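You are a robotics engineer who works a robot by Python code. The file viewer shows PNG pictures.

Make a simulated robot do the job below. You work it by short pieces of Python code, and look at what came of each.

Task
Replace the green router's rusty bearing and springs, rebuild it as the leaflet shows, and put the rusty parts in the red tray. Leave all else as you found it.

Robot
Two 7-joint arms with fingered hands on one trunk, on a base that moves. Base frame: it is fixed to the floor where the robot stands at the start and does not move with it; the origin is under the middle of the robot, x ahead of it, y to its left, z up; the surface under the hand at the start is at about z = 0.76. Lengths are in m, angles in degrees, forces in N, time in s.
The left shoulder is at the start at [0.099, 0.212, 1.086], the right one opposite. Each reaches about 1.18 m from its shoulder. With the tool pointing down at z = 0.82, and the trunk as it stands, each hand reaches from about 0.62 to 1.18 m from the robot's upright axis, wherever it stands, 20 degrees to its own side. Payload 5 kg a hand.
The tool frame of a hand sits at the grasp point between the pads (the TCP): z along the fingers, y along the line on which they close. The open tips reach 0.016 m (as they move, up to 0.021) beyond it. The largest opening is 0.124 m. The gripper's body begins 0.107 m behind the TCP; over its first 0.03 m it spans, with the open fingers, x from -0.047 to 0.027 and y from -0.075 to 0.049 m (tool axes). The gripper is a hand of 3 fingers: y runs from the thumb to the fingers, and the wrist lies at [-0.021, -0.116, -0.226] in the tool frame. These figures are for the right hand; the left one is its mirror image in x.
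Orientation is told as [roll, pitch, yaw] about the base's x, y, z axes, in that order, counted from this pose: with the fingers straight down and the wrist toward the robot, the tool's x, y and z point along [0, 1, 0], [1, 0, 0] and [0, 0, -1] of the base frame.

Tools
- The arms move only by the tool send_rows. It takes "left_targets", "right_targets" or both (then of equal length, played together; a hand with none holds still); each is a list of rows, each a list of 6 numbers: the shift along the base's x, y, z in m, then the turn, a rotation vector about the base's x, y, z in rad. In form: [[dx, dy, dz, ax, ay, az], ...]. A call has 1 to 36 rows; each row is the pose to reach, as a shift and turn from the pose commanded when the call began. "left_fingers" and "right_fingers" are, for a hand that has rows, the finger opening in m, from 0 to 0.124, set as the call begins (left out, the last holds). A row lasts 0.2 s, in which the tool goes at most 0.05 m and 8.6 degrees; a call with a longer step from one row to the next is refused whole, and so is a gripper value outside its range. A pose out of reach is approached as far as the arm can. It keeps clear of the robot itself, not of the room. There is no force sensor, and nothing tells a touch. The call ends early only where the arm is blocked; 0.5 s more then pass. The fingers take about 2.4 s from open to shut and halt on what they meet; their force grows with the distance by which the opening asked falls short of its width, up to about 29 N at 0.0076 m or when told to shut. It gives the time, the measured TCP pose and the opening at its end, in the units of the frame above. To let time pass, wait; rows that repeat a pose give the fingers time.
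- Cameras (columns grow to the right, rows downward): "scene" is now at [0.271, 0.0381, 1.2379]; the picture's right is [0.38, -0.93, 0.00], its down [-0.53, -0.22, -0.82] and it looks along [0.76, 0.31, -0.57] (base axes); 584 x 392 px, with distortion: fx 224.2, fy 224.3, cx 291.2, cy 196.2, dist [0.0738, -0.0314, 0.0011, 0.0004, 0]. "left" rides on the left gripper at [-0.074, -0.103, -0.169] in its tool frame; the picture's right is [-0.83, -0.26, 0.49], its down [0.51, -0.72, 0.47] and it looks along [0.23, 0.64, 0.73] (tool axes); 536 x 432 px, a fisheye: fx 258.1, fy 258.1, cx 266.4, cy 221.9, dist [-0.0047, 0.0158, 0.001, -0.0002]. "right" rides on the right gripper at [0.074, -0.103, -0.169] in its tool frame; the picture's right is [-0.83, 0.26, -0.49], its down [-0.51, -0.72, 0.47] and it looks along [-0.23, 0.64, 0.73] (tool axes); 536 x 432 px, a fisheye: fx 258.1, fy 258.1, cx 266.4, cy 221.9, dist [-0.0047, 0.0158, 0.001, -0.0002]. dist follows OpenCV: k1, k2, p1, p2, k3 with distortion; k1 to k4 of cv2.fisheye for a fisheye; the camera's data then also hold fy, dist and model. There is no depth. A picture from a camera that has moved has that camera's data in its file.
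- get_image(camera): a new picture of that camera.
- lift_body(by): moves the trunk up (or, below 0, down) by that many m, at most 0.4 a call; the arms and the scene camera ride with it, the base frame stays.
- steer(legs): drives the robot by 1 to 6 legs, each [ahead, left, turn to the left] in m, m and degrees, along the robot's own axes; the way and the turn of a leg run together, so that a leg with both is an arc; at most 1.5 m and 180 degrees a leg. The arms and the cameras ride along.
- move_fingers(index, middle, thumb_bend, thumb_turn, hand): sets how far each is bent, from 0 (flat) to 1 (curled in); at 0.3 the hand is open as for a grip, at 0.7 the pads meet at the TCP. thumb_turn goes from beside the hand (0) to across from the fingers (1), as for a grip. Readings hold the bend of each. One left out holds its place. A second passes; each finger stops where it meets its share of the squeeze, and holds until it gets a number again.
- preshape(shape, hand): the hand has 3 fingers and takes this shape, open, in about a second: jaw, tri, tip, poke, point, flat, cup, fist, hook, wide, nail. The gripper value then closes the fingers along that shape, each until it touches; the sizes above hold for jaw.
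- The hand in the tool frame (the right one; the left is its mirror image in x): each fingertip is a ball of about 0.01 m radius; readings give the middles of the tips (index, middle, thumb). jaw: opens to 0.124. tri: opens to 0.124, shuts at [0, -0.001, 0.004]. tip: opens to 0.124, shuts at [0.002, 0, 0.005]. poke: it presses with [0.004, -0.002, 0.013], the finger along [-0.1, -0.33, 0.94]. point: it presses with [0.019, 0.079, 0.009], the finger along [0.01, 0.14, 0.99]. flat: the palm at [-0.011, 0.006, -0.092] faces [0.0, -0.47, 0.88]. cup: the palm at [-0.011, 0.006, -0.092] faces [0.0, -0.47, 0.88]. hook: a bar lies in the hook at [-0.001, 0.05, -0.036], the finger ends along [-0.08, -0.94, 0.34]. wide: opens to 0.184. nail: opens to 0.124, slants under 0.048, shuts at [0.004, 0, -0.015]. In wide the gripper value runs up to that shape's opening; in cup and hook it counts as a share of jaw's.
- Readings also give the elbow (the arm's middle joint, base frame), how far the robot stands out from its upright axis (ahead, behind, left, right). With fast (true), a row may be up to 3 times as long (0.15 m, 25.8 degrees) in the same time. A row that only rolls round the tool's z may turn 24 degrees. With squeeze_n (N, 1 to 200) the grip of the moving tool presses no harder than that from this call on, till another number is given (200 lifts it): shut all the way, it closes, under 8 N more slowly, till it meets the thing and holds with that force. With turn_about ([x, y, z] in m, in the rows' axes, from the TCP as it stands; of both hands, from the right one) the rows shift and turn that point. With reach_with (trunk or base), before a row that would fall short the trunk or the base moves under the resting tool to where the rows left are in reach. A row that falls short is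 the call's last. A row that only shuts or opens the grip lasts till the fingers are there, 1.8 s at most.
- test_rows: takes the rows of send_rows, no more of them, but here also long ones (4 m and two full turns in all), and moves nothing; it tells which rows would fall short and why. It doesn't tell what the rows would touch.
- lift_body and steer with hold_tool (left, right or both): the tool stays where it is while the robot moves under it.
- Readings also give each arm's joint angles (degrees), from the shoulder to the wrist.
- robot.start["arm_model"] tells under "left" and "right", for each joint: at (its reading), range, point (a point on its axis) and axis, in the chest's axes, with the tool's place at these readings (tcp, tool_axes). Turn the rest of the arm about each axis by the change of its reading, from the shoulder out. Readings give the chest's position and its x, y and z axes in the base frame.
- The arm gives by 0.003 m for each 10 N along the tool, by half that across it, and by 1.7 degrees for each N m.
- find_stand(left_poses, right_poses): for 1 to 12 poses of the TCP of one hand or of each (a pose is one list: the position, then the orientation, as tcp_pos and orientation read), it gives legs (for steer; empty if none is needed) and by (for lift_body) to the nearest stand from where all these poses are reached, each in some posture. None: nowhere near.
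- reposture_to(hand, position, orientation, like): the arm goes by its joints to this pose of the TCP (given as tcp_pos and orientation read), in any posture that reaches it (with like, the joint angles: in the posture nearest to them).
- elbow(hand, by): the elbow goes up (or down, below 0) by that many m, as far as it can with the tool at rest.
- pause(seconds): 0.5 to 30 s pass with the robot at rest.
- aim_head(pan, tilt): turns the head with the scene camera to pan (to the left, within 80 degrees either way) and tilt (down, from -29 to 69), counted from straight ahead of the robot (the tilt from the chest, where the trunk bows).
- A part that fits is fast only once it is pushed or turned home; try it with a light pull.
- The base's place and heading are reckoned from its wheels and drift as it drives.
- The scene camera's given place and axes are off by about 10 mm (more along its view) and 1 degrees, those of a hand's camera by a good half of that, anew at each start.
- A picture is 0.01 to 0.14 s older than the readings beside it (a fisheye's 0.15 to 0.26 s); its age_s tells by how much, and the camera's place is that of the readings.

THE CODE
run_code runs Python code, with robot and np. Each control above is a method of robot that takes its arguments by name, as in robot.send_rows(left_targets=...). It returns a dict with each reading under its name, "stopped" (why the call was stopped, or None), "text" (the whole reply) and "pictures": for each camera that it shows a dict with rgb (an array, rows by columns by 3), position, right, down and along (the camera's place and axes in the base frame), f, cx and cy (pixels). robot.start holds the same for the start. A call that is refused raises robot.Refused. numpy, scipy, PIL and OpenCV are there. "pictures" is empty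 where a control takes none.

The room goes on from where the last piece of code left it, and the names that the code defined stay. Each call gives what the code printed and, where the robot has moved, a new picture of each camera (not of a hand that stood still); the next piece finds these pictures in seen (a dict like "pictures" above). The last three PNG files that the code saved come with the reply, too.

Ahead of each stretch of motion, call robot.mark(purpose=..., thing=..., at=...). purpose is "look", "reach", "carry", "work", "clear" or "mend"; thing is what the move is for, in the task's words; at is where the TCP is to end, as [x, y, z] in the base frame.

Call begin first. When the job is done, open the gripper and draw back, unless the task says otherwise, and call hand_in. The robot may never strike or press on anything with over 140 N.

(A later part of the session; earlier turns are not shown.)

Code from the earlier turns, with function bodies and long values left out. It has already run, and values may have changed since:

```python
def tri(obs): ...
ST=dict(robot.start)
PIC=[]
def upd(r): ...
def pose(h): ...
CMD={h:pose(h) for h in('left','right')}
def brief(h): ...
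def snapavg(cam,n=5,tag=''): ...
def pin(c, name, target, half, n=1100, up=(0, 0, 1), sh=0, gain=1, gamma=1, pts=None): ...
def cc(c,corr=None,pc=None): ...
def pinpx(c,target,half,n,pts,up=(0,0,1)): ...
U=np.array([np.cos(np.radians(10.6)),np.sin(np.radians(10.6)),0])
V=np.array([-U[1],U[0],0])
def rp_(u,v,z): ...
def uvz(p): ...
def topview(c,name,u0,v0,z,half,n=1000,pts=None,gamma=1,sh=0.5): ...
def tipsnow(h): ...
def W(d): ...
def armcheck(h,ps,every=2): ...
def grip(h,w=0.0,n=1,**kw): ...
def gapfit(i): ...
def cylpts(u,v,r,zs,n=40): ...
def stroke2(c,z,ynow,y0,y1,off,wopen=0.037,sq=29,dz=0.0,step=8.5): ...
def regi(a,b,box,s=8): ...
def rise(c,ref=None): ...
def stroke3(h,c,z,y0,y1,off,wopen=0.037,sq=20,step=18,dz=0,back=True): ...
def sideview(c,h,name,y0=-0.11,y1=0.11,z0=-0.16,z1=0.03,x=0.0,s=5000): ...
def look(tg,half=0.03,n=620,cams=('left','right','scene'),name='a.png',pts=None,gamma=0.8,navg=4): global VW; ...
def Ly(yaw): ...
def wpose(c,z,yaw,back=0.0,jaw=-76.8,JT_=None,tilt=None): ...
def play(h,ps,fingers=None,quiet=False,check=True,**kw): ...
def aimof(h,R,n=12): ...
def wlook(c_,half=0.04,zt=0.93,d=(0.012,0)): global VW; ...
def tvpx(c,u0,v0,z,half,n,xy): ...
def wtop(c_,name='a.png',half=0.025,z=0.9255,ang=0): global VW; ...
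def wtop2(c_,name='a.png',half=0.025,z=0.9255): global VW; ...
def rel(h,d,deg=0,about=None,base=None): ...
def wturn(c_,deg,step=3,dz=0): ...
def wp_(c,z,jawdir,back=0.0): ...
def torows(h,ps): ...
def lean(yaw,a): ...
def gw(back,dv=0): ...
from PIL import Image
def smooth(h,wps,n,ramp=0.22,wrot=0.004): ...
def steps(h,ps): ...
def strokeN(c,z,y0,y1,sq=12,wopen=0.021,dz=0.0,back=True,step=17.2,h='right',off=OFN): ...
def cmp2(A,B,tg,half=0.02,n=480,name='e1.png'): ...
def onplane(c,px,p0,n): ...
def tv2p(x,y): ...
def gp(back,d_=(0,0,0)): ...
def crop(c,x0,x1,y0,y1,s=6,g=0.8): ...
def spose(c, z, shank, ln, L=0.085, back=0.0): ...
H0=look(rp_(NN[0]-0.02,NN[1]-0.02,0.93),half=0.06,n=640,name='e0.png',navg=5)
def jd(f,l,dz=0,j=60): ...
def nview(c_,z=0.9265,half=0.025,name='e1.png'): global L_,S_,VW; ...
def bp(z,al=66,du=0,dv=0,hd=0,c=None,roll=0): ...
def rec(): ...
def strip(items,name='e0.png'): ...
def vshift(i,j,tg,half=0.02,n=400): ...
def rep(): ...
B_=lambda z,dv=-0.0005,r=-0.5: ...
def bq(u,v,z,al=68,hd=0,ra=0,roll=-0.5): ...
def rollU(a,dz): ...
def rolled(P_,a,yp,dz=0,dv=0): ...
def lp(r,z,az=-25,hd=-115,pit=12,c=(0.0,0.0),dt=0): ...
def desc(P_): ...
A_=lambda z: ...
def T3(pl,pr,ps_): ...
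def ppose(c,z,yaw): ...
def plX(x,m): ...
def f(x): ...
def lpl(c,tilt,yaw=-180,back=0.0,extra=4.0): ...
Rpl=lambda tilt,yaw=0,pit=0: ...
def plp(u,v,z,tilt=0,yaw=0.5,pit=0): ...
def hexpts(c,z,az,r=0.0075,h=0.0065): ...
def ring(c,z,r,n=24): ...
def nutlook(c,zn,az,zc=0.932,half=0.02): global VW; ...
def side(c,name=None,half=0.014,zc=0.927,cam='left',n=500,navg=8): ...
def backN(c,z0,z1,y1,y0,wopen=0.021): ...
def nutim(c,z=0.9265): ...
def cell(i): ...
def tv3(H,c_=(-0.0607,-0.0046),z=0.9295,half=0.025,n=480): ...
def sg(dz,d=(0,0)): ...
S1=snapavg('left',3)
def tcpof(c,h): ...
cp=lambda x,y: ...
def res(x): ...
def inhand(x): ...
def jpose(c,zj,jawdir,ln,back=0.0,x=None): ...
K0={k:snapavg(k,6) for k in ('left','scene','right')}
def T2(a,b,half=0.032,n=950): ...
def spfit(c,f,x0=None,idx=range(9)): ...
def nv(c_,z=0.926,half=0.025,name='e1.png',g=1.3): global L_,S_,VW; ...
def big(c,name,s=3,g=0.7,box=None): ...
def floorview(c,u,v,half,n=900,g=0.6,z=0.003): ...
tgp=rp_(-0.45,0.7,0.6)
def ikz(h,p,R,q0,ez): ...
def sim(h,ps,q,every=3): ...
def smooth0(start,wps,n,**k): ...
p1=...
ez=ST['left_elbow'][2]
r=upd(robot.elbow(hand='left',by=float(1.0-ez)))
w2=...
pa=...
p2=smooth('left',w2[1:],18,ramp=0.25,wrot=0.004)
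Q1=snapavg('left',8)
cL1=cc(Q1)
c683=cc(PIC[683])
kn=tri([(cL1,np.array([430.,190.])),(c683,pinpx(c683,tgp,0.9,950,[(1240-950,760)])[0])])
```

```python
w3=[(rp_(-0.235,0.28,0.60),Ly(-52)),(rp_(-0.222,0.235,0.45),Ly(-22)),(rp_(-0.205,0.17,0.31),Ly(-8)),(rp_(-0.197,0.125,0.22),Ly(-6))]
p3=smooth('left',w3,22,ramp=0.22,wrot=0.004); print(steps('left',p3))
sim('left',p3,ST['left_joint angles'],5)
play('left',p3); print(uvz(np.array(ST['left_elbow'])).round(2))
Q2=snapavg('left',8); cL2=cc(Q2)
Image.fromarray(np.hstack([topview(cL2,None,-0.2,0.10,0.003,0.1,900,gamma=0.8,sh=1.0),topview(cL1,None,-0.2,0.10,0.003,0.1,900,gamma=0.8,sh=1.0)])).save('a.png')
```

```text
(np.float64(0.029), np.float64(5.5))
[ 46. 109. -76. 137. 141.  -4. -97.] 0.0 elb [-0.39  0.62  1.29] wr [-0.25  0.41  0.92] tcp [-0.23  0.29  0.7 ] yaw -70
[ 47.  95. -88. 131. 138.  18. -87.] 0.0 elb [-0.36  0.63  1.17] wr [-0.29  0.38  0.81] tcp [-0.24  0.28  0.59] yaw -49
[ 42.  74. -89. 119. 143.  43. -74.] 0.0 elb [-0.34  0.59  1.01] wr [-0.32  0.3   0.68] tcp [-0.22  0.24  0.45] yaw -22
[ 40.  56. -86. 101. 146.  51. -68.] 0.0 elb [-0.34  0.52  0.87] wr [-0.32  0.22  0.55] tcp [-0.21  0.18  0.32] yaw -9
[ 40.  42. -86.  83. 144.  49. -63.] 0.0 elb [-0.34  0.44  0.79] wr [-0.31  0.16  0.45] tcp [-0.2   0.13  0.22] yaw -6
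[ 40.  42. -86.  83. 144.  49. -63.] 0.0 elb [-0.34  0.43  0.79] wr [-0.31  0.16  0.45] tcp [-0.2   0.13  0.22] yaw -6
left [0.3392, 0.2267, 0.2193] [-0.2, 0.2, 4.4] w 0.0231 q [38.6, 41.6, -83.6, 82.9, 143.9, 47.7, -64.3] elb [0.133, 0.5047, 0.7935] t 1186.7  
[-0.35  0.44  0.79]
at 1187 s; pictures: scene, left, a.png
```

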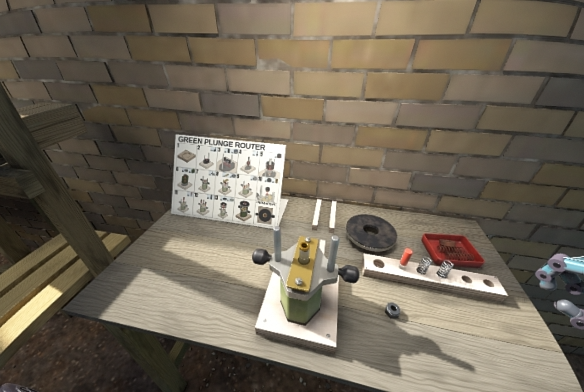

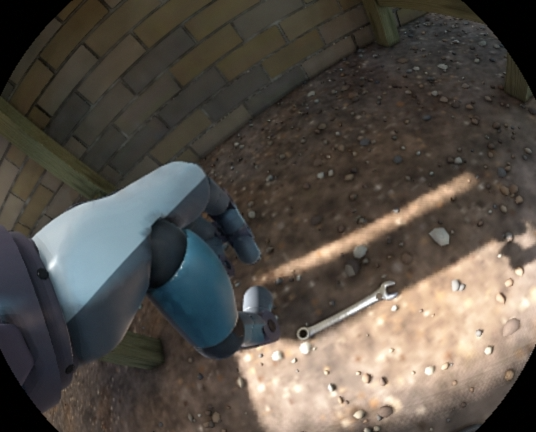

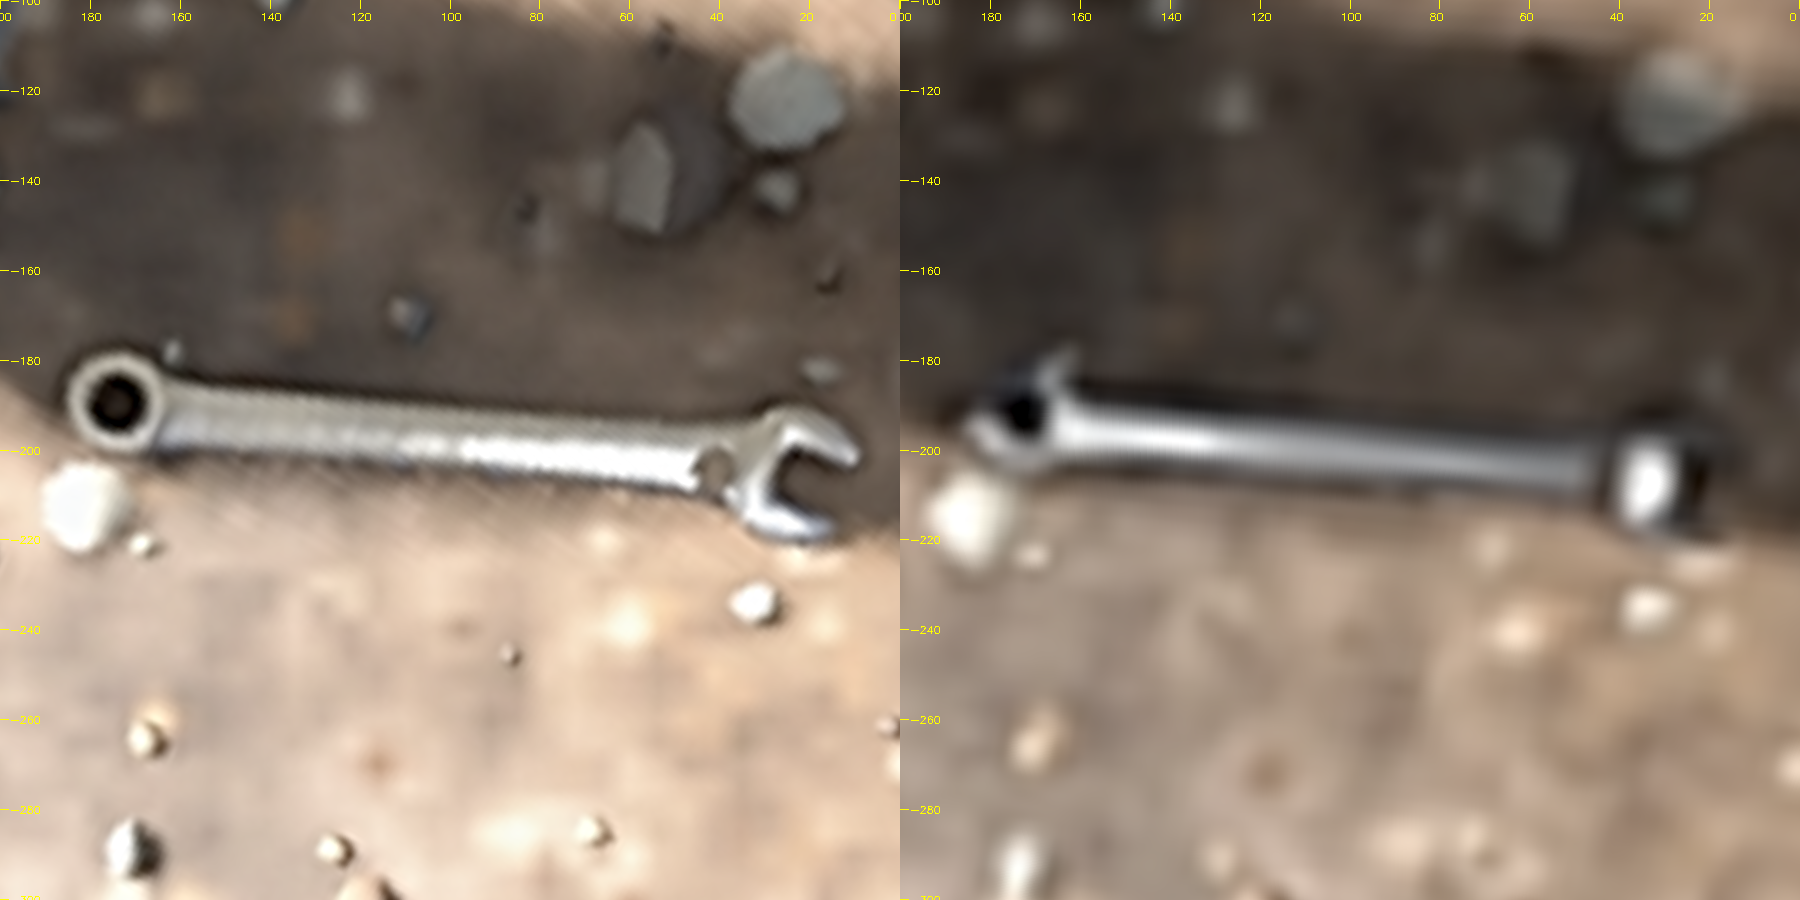

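```python
CH0=(list(ST['chest position']),[list(a) for a in ST['chest axes']])
r=upd(robot.lift_body(by=-0.13,hold_tool='right')); print(r['stopped'],ST['chest position'],ST['chest axes'],ST['robot x, y, heading']); brief('left'); brief('right')
print(desc(pose('left')),desc(CMD['left']),desc(pose('right')),desc(CMD['right']))
Q3=snapavg('left',8); cL3=cc(Q3)
Image.fromarray(np.hstack([topview(cL3,None,-0.2,0.10,0.003,0.1,900,gamma=0.8,sh=1.0),topview(cL2,None,-0.2,0.10,0.003,0.1,900,gamma=0.8,sh=1.0)])).save('a.png')
```

```text
None [0.0928, 0.0003, 1.0573] [[0.7854, 0.0, -0.619], [0.0001, 1.0, 0.0], [0.619, 0.0, 0.7854]] [0.0006, 0.0024, -0.1]
left [0.3409, 0.227, 0.0911] [0.0, -0.1, 4.9] w 0.0231 q [29.3, 38.0, -61.1, 82.8, 138.0, 41.1, -75.5] elb [0.0631, 0.4847, 0.6503] t 1189.3  
right [0.6251, -0.2731, 0.9615] [0.1, -38.1, 62.2] w 0.0212 q [104.9, 89.9, -63.6, 121.8, 150.4, -34.9, -62.1] elb [0.1438, -0.6889, 1.045] t 1189.3  
(array([-0.1965,  0.1248,  0.0911]), array([-0. , -0.1,  4.9]), 'yaw_rel -5.7') (array([-0.197,  0.125,  0.22 ]), array([0. , 0. , 4.6]), 'yaw_rel -6.0') (array([-0.0091, -0.4191,  0.9615]), array([  0.1, -38.1,  62.2]), 'yaw_rel 51.6') (array([-0.01, -0.42,  0.96]), array([  0., -38.,  62.]), 'yaw_rel 51.4')
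at 1189 s; pictures: scene, left, a.png
```

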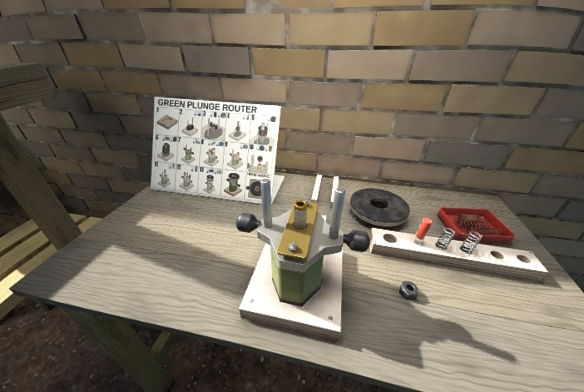

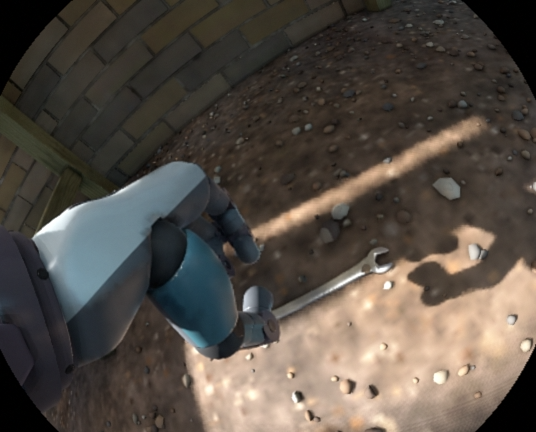

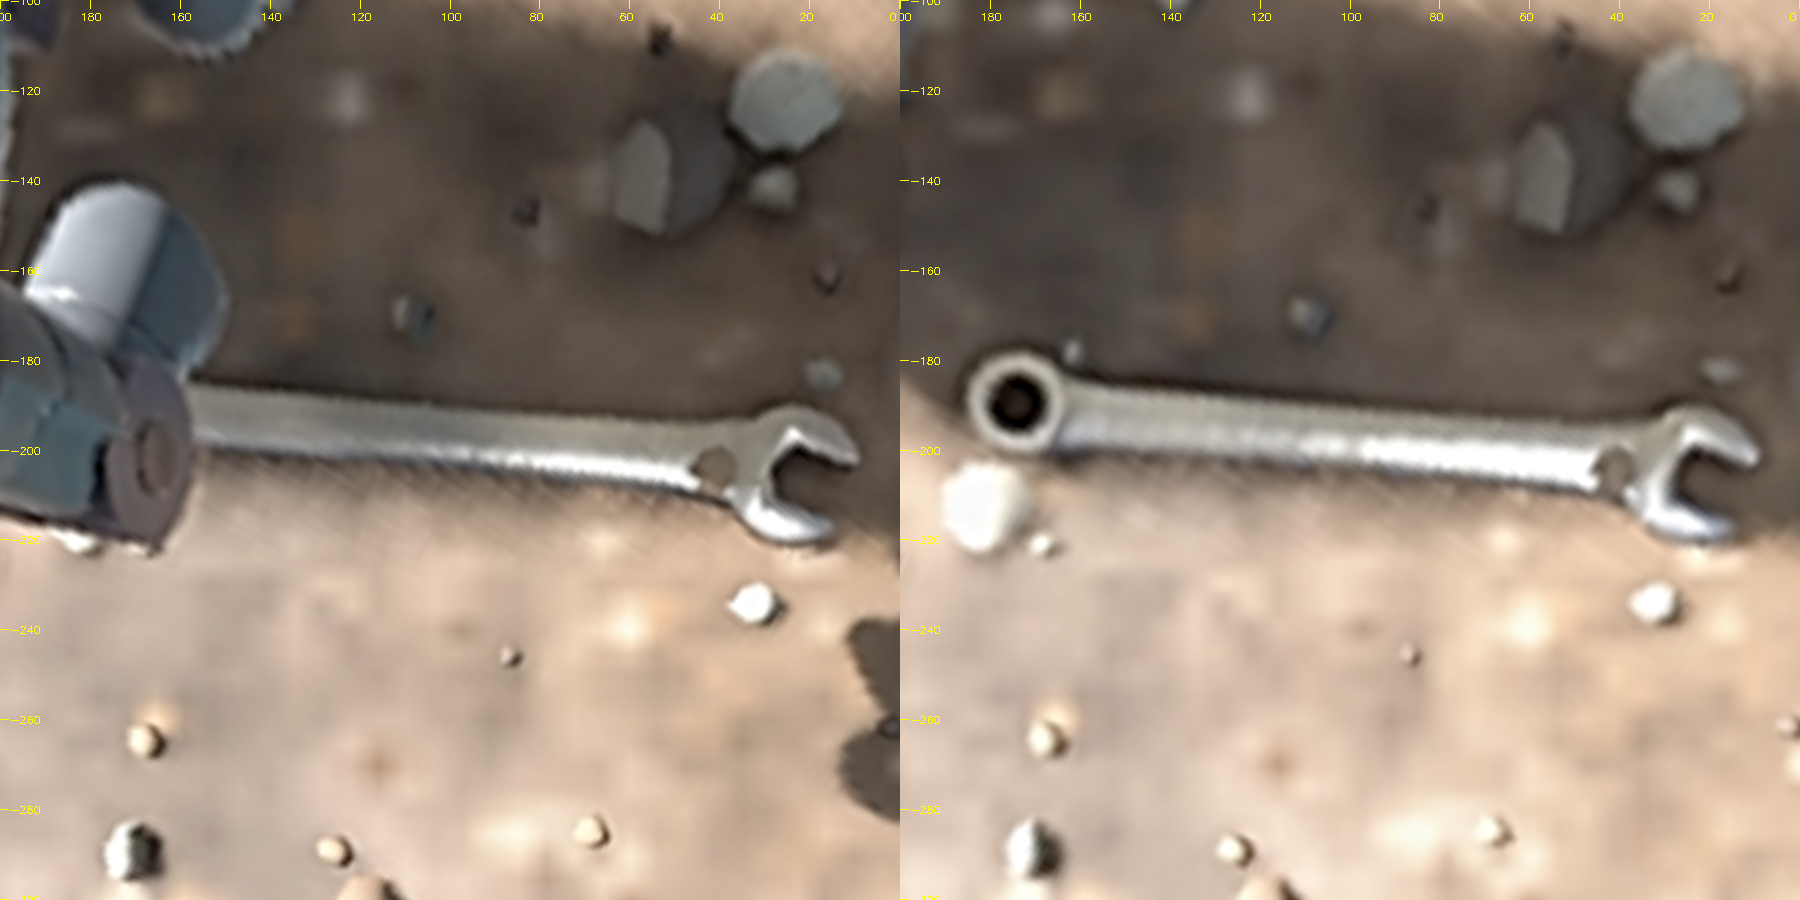

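```python
Rl=Ly(-6); e=aimof('left',Rl); print(uvz(e.mean(0)).round(4))
CMD['left']=(e.mean(0),Rl)
SPIN=rp_(-0.1957,0.1005,0.0035); RS=Ly(-5.7)
ps=smooth('left',[sg(0.045),sg(0.010)],8,ramp=0.3); print(steps('left',ps)); armcheck('left',ps,7)
play('left',ps)
Q4=snapavg('left',6); Lc=cc(Q4)
line=np.array([SPIN+t*(np.cos(np.radians(264.3))*U+np.sin(np.radians(264.3))*V) for t in np.arange(-0.07,0.09,0.005)])
Image.fromarray(np.hstack([topview(Lc,None,-0.2,0.07,0.004,0.07,950,gamma=0.8,pts=line),pin(Lc,None,SPIN,0.04,950,gamma=0.7,pts=np.vstack([line,tipsnow('left')]))])).save('a.png')
print([uvz(q).round(4) for q in tipsnow('left')],desc(CMD['left']),desc(pose('left')))
```

```text
[-0.1978  0.1246  0.0899]
(np.float64(0.015), np.float64(0.1))
[ 29.  38. -61.  82. 138.  41. -75.] 0.0 elb [-0.42  0.42  0.65] wr [-0.31  0.16  0.31] tcp [-0.2   0.12  0.09]
[ 33.  28. -61.  63. 127.  34. -65.] 0.0 elb [-0.42  0.35  0.61] wr [-0.31  0.14  0.23] tcp [-0.19  0.11  0.01]
left [0.3488, 0.2098, 0.0051] [0.0, -0.1, 4.9] w 0.0231 q [32.6, 27.3, -60.5, 62.8, 126.8, 33.7, -65.8] elb [0.0822, 0.4043, 0.6053] t 1191.3  
[array([-0.1698,  0.0992,  0.0193]), array([-0.1954,  0.1198,  0.062 ]), array([-0.2148,  0.1061,  0.0216])] (array([-0.1932,  0.1053,  0.006 ]), array([0. , 0. , 4.9]), 'yaw_rel -5.7') (array([-0.1919,  0.1064,  0.0051]), array([-0. , -0.1,  4.9]), 'yaw_rel -5.7')
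at 1191 s; pictures: scene, left, a.png
```

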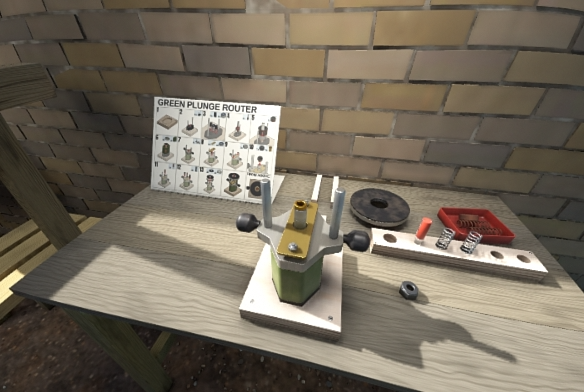

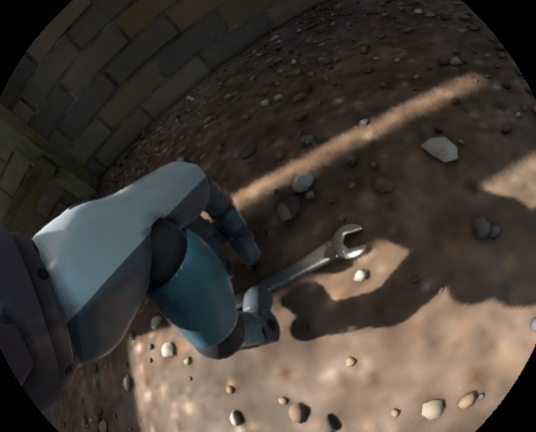

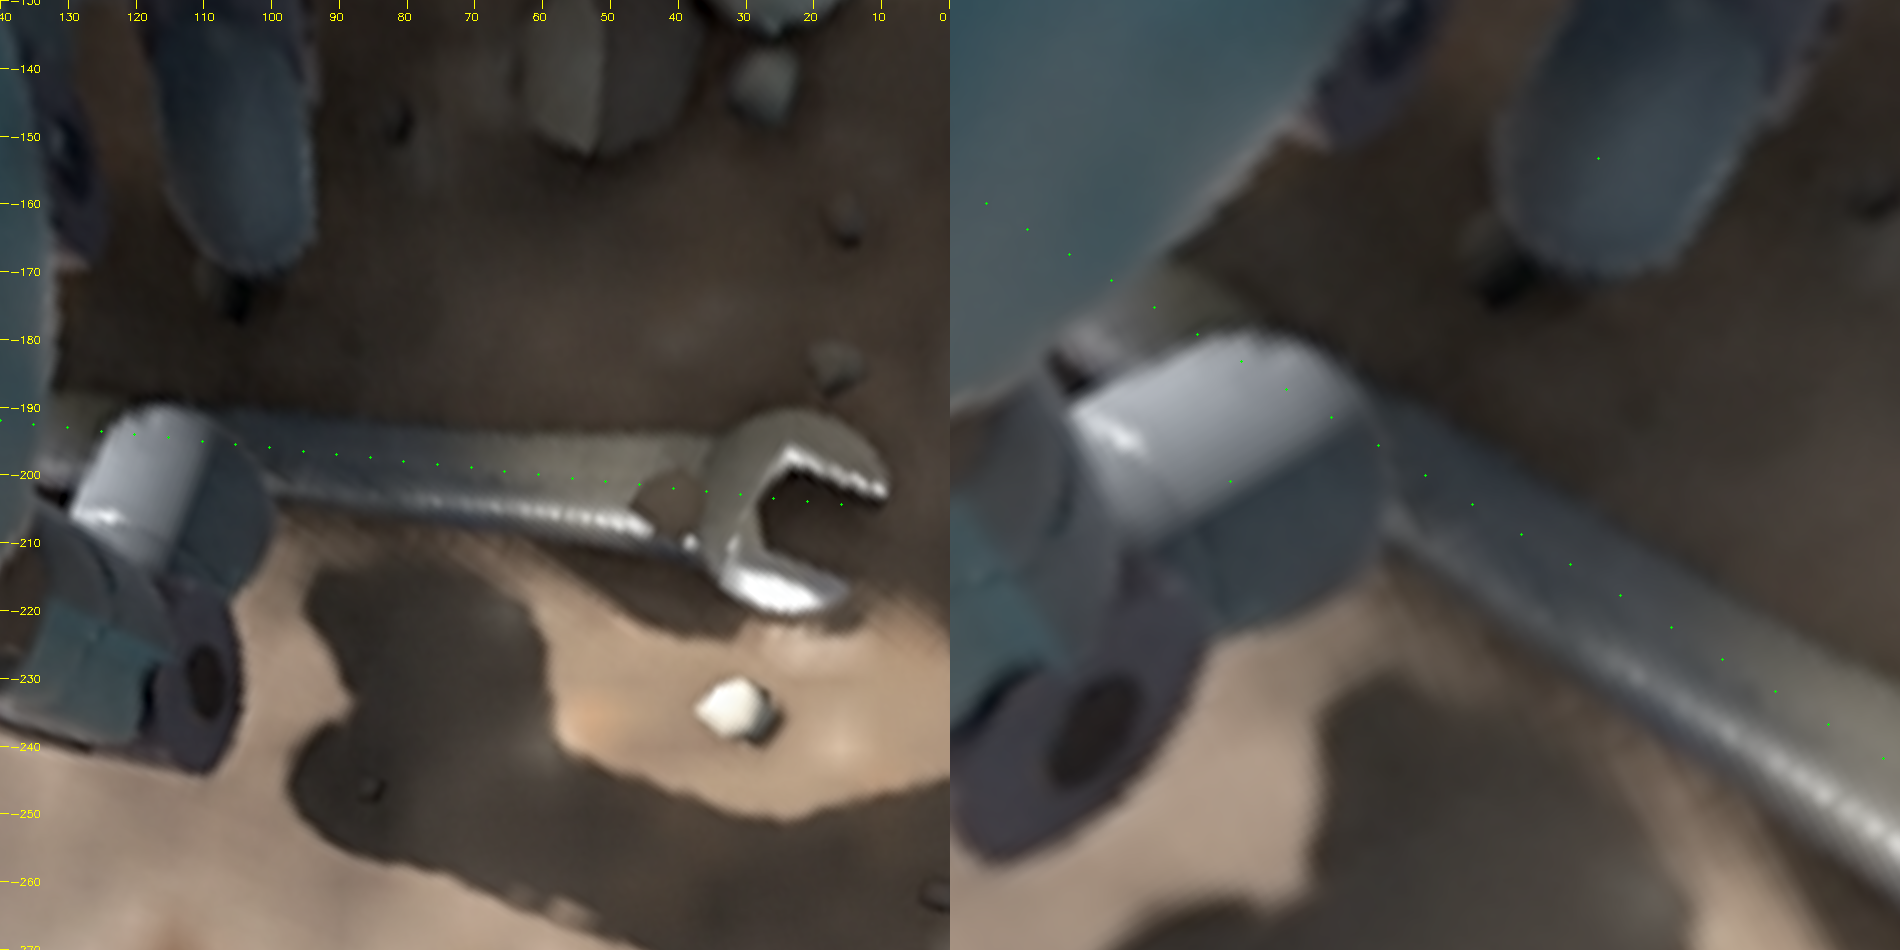

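```python
SPIN=rp_(-0.1970,0.1000,0.0035)
play('left',[sg(0.005),sg(0.001),sg(-0.0007)],quiet=True)
print(((pose('left')[0]-CMD['left'][0])*1000).round(1))
Q5=snapavg('left',4)
grip('left',0,n=1,squeeze_n=6)
Q6=snapavg('left',6)
Image.fromarray(np.hstack([crop(c,225,300,250,315,8,0.6) for c in (Q5,Q6,S1)])).save('e0.png')
Image.fromarray(np.hstack([crop(c,225,385,200,345,4,0.7) for c in (Q5,Q6,S1)])).save('e1.png')
```

```text
[-0.  -0.2  0.3]
left [0.3472, 0.2081, -0.0037] [0.0, -0.1, 4.9] w 0.0053 q [32.8, 26.1, -60.4, 60.3, 124.6, 32.9, -63.7] elb [0.0814, 0.3919, 0.599] t 1193.8  
[[-0.0063, 0.01, -0.0132], [0.0124, -0.0056, -0.0636], [-0.0033, -0.0185, -0.0173]] give [0.7 0.4 1. ]
at 1194 s; pictures: scene, left, e0.png, e1.png
```

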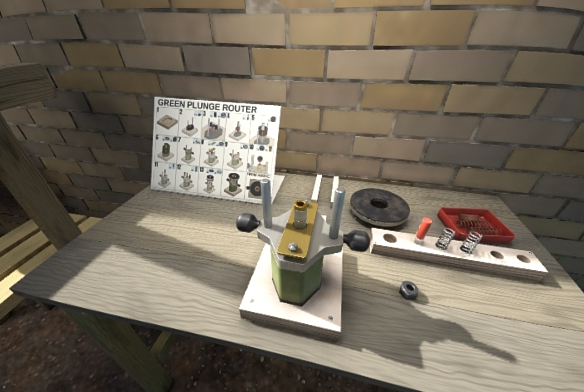

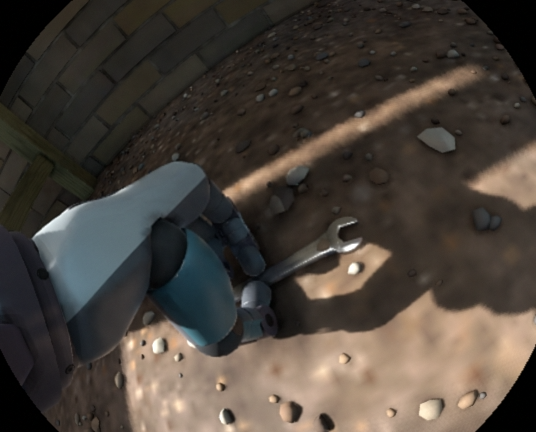

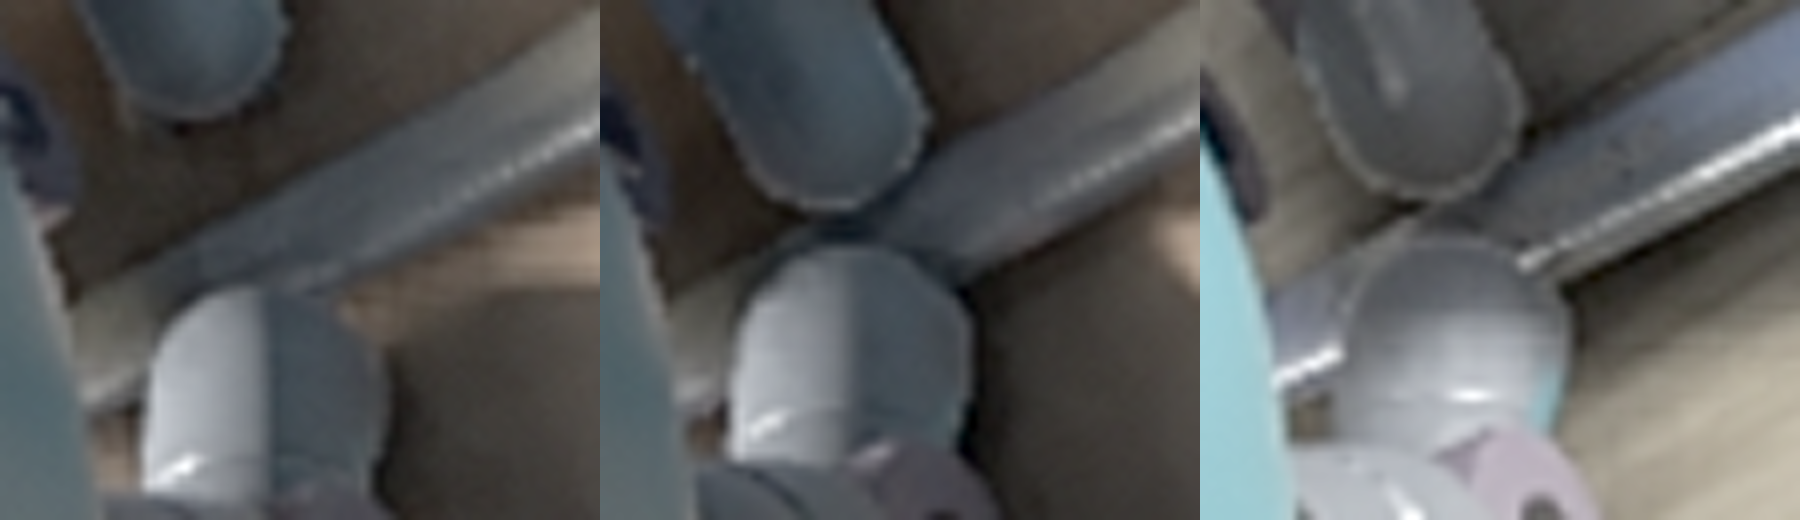

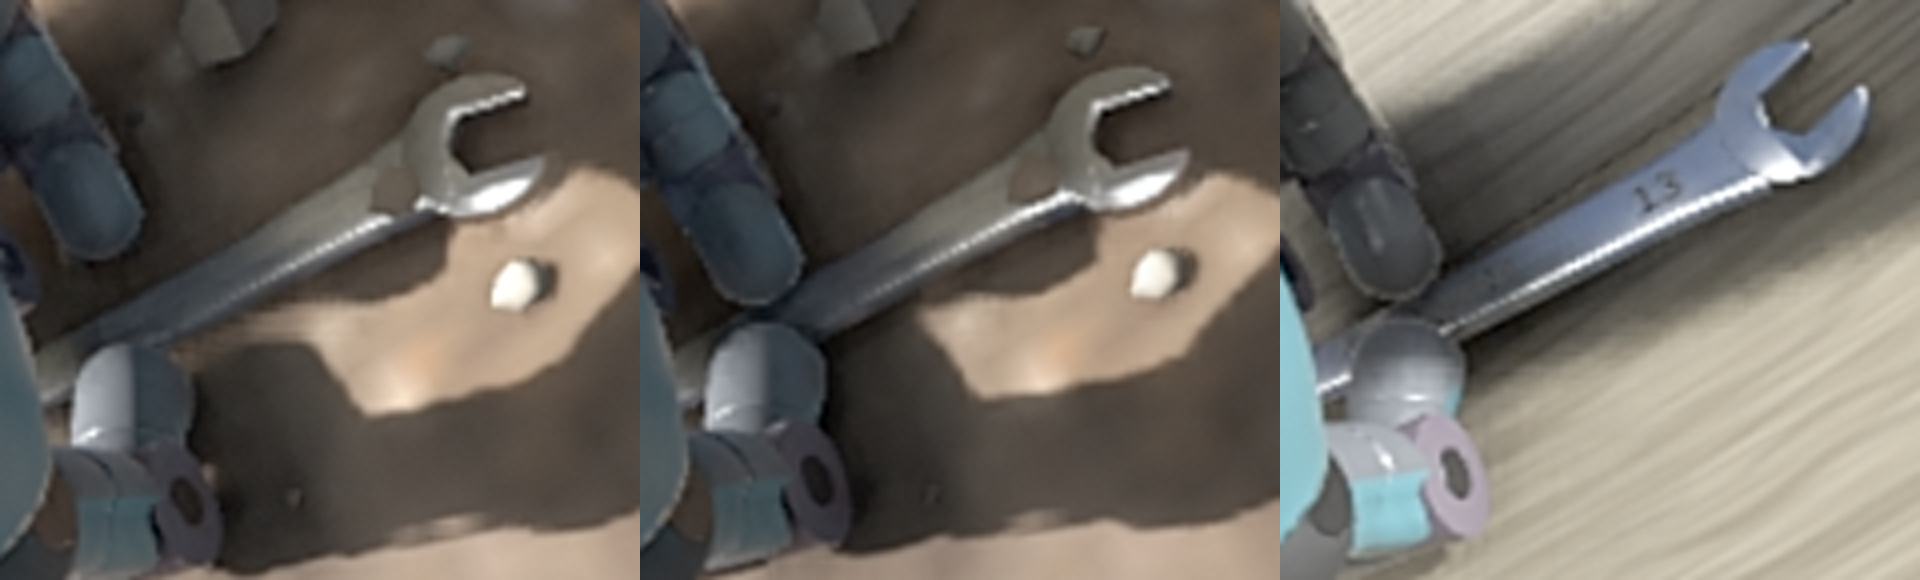

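```python
play('left',[sg(0.001),sg(0.005),sg(0.012),sg(0.020),sg(0.028),sg(0.034)],fingers=0,squeeze_n=9)
print(ST['left_fingertips'])
Q7=snapavg('left',6)
Image.fromarray(np.hstack([crop(c,225,300,250,315,8,0.6) for c in (Q6,Q7,K0['left'])])).save('e0.png')
Image.fromarray(np.hstack([crop(c,225,385,200,345,4,0.7) for c in (Q6,Q7,K0['left'])])).save('e1.png')
```

```text
left [0.3462, 0.2088, 0.0302] [0.1, -0.1, 4.9] w 0.0034 q [31.1, 30.1, -60.1, 69.3, 130.9, 36.1, -70.5] elb [0.0733, 0.4241, 0.6161] t 1195.4  
[[-0.0063, 0.0089, -0.0151], [0.0116, -0.0031, -0.0699], [-0.0016, -0.0173, -0.016]]
at 1195 s; pictures: scene, left, e0.png, e1.png
```

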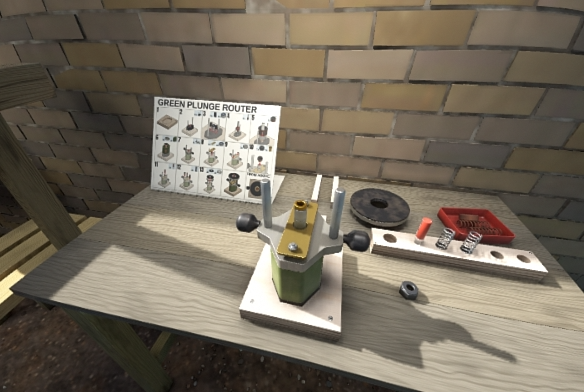

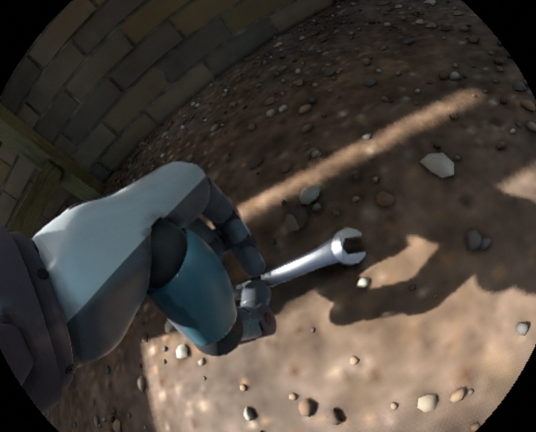

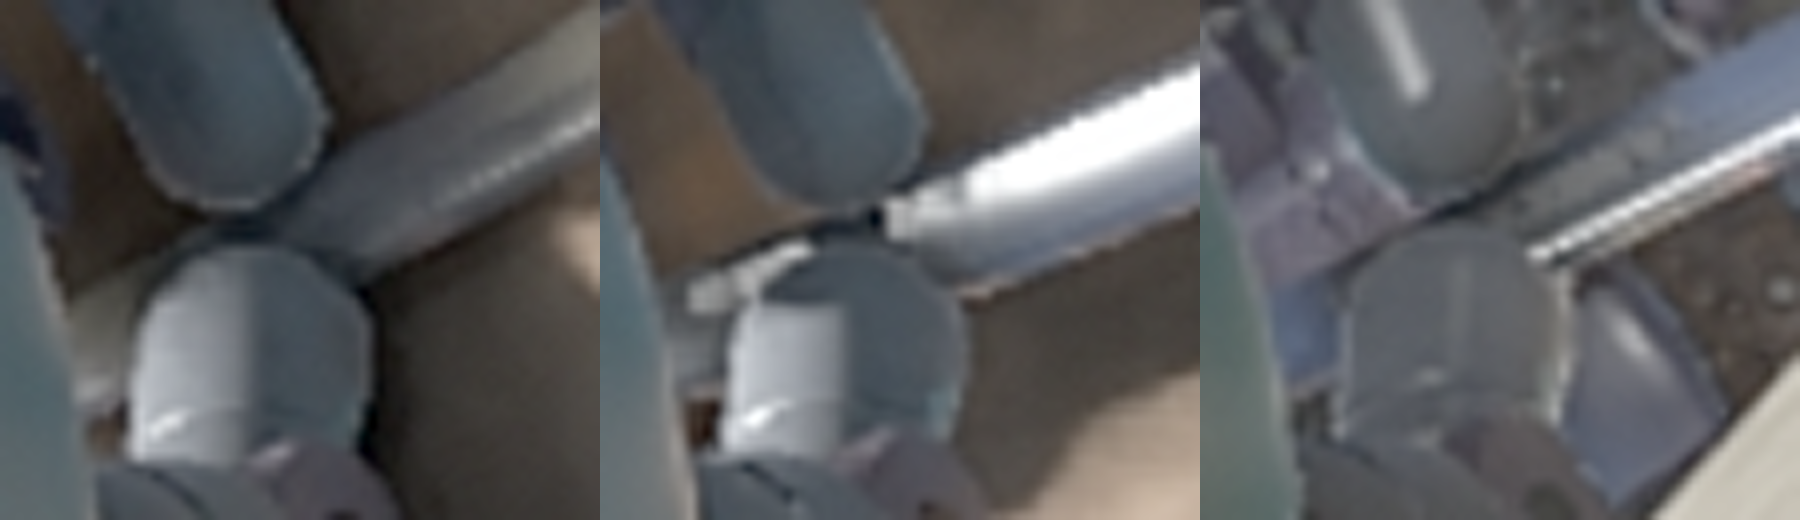

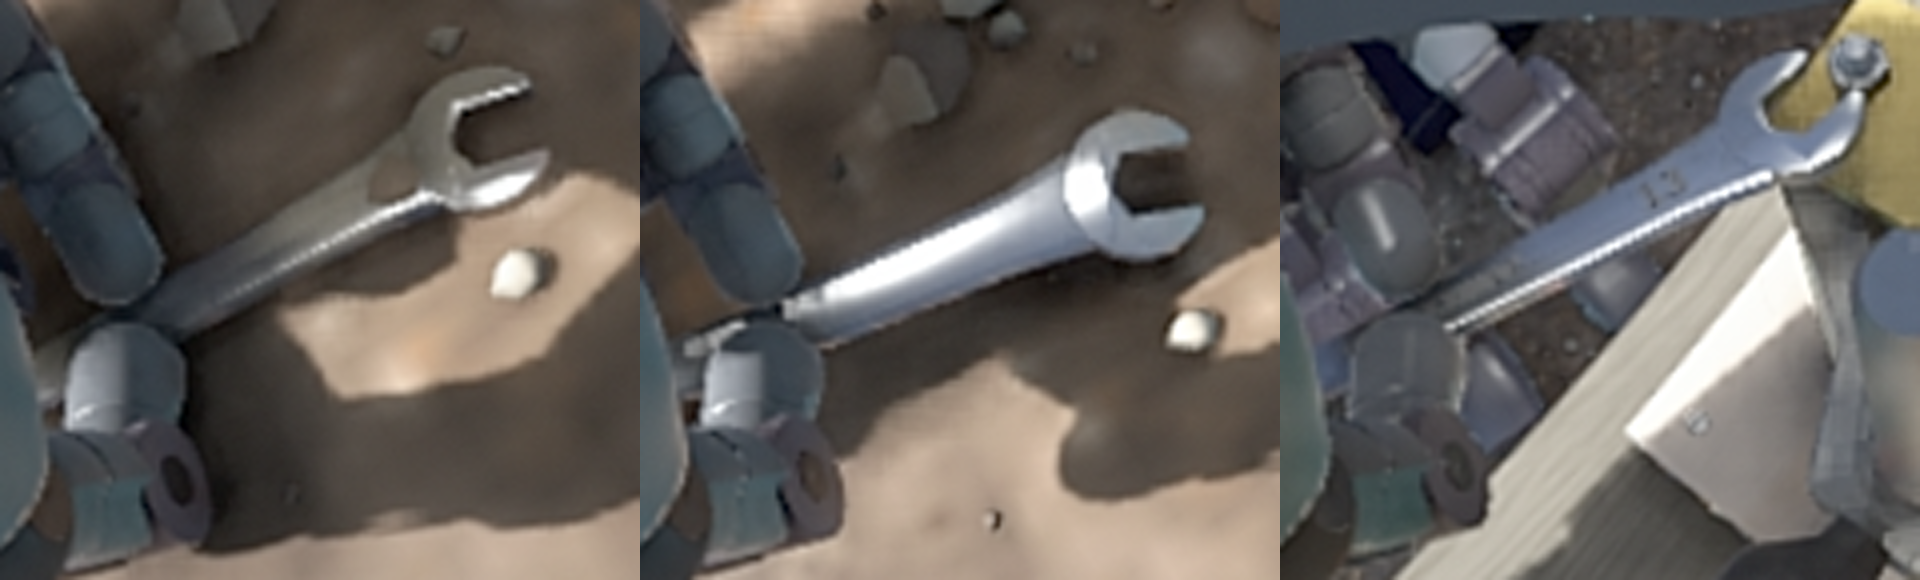

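```python
upd(robot.pause(seconds=2.0)); print(ST['left_fingertips'],ST['left_gripper_width'])
Q8=snapavg('left',6)
Image.fromarray(np.hstack([crop(c,225,300,250,315,8,0.6) for c in (Q7,Q8,H0['left'])])).save('e0.png')
Image.fromarray(np.hstack([crop(c,295,380,205,270,7,0.7) for c in (Q6,Q7,Q8)])).save('e1.png')
```

```text
[[-0.0063, 0.0089, -0.0151], [0.0116, -0.0031, -0.0699], [-0.0016, -0.0173, -0.016]] 0.0037
at 1197 s; pictures: scene, e0.png, e1.png
```

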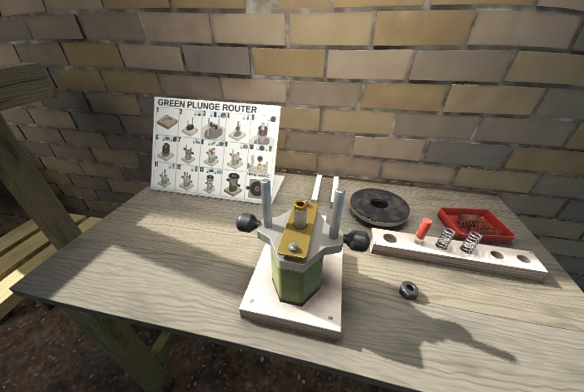

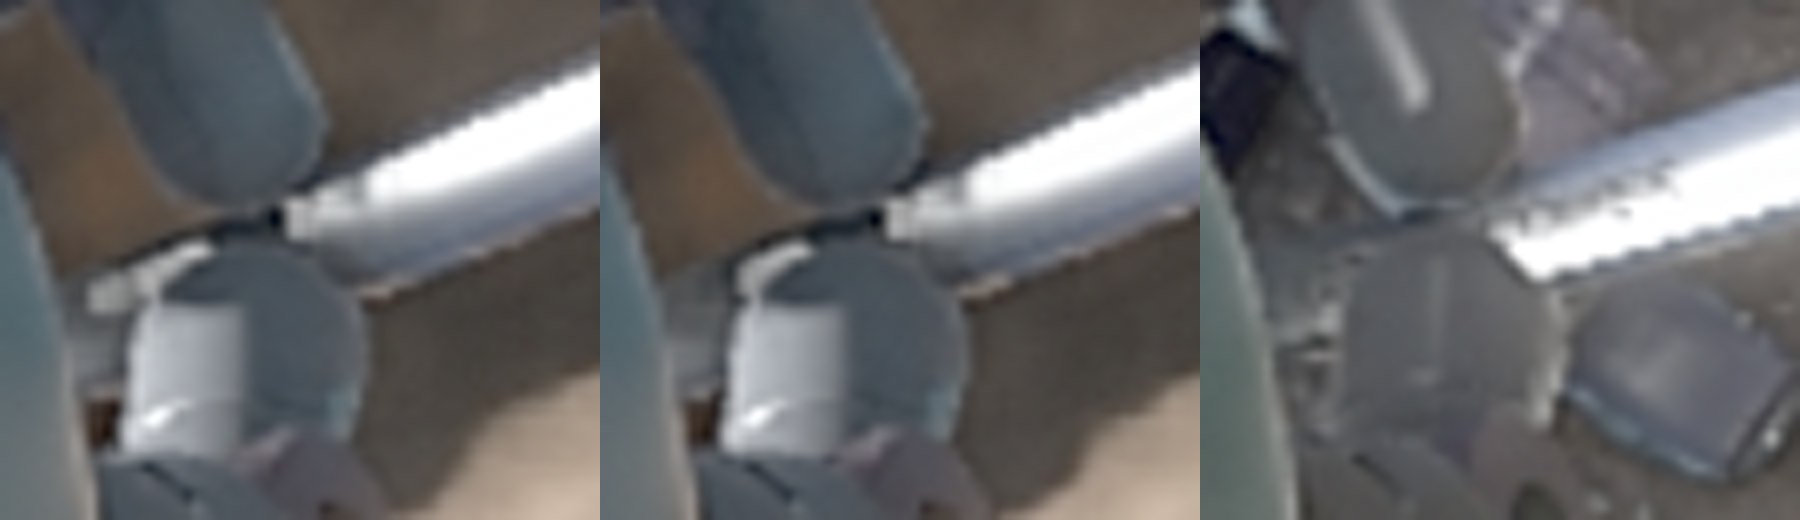

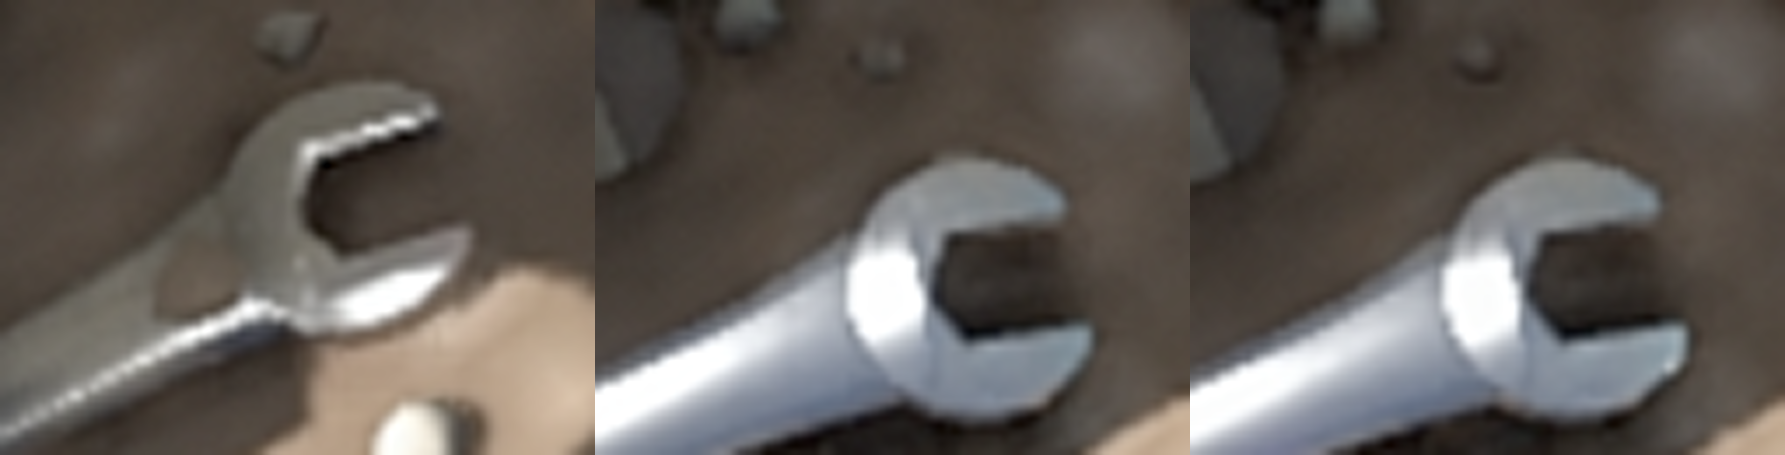

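```python
robot.mark(purpose='mend',thing='spanner',at=[float(x) for x in rp_(-0.05,0.28,0.88)])
r=upd(robot.lift_body(by=0.13,hold_tool='right')); print(r['stopped'],ST['chest position'],CH0[0]); brief('left'); print(ST['left_fingertips'])
e=aimof('left',RS); print(uvz(e.mean(0)).round(4),desc(pose('left')))
CMD['left']=(e.mean(0),RS)
w4=[(rp_(-0.208,0.17,0.31),Ly(-9)),(rp_(-0.228,0.24,0.45),Ly(-22)),(rp_(-0.25,0.30,0.62),Ly(-48)),(rp_(-0.252,0.33,0.78),Ly(-68)),(rp_(-0.19,0.325,0.845),Ly(-85)),(rp_(-0.05,0.29,0.875),Ly(-98))]
p4=smooth('left',w4,36,ramp=0.18,wrot=0.004); print(steps('left',p4))
sim('left',p4,ST['left_joint angles'],3)
print(robot.test_rows(left_targets=torows('left',p4))['text'])
for p,R in p4[19:30]: print('ring',uvz(p+R@[0.083,0,-0.007]).round(3),'head',uvz(p+R@[-0.095,0,0]).round(3))
```

```text
None [0.0672, -0.0007, 1.1809] [0.0672, 0.0001, 1.18]
left [0.346, 0.2082, 0.1591] [0.0, -0.1, 4.9] w 0.002 q [22.5, 27.7, -51.6, 69.2, 132.3, 32.2, -78.5] elb [0.0364, 0.4086, 0.7374] t 1200.1  
[[-0.0064, 0.0088, -0.0141], [0.0116, -0.0031, -0.0699], [-0.0016, -0.0173, -0.016]]
[-0.1942  0.1051  0.1598] (array([-0.1949,  0.1054,  0.1591]), array([-0. , -0.1,  4.9]), 'yaw_rel -5.7')
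(np.float64(0.033), np.float64(5.6))
[ 22.  28. -52.  70. 133.  32. -79.] 0.0 elb [-0.46  0.36  0.74] wr [-0.31  0.14  0.39] tcp [-0.19  0.11  0.16] yaw -6
[ 21.  33. -52.  79. 138.  35. -83.] 0.0 elb [-0.47  0.4   0.76] wr [-0.31  0.16  0.43] tcp [-0.2   0.12  0.2 ] yaw -7
[ 17.  44. -52.  94. 144.  39. -87.] 0.0 elb [-0.47  0.47  0.81] wr [-0.32  0.19  0.5 ] tcp [-0.2   0.15  0.28] yaw -8
[ 14.  55. -52. 106. 147.  40. -89.] 0.0 elb [-0.45  0.54  0.88] wr [-0.32  0.24  0.58] tcp [-0.21  0.19  0.36] yaw -13
[ 10.  68. -51. 117. 147.  38. -87.] 0.0 elb [-0.43  0.59  0.97] wr [-0.33  0.29  0.66] tcp [-0.23  0.23  0.43] yaw -21
[  7.  83. -51. 125. 141.  32. -82.] 0.0 elb [-0.38  0.62  1.08] wr [-0.32  0.35  0.74] tcp [-0.24  0.27  0.52] yaw -32
[  7.  99. -54. 132. 124.  26. -68.] 0.0 elb [-0.33  0.62  1.2 ] wr [-0.32  0.39  0.82] tcp [-0.25  0.29  0.6 ] yaw -45
[ 13. 114. -60. 138.  98.  22. -45.] 0.0 elb [-0.3   0.58  1.33] wr [-0.3   0.42  0.91] tcp [-0.25  0.31  0.69] yaw -56
[  8. 132. -59. 141.  71.  31. -20.] 0.0 elb [-0.25  0.5   1.44] wr [-0.28  0.44  1.  ] tcp [-0.25  0.33  0.77] yaw -67
[  6. 147. -51. 137.  50.  39.  -0.] 0.0 elb [-0.21  0.4   1.51] wr [-0.19  0.44  1.07] tcp [-0.2   0.33  0.84] yaw -83
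[  8. 147. -39. 130.  33.  40.  21.] 0.0 elb [-0.22  0.4   1.52] wr [-0.1   0.43  1.09] tcp [-0.12  0.31  0.87] yaw -92
[  5. 147. -30. 124.  27.  43.  29.] 0.0 elb [-0.2   0.39  1.51] wr [-0.02  0.41  1.1 ] tcp [-0.06  0.29  0.87] yaw -97
[  4. 147. -29. 122.  26.  43.  31.] 0.0 elb [-0.2   0.39  1.5 ] wr [-0.01  0.4   1.1 ] tcp [-0.05  0.29  0.88] yaw -98
every row is in reach
left fingertips at the last pose, as now bent (base frame): [[0.449, 0.407, 0.889], [0.466, 0.42, 0.945], [0.451, 0.433, 0.891]]
ring [-0.188  0.356  0.634] head [-0.322  0.239  0.627]
ring [-0.185  0.359  0.664] head [-0.326  0.251  0.657]
ring [-0.183  0.361  0.694] head [-0.331  0.262  0.687]
ring [-0.18   0.362  0.725] head [-0.334  0.273  0.718]
ring [-0.178  0.363  0.754] head [-0.337  0.283  0.747]
ring [-0.176  0.362  0.78 ] head [-0.34   0.292  0.773]
ring [-0.167  0.357  0.805] head [-0.336  0.302  0.798]
ring [-0.143  0.348  0.83 ] head [-0.317  0.309  0.823]
ring [-0.115  0.336  0.848] head [-0.292  0.315  0.841]
ring [-0.091  0.327  0.859] head [-0.269  0.317  0.852]
ring [-0.065  0.317  0.867] head [-0.243  0.315  0.86 ]
at 1200 s; pictures: scene, left
```

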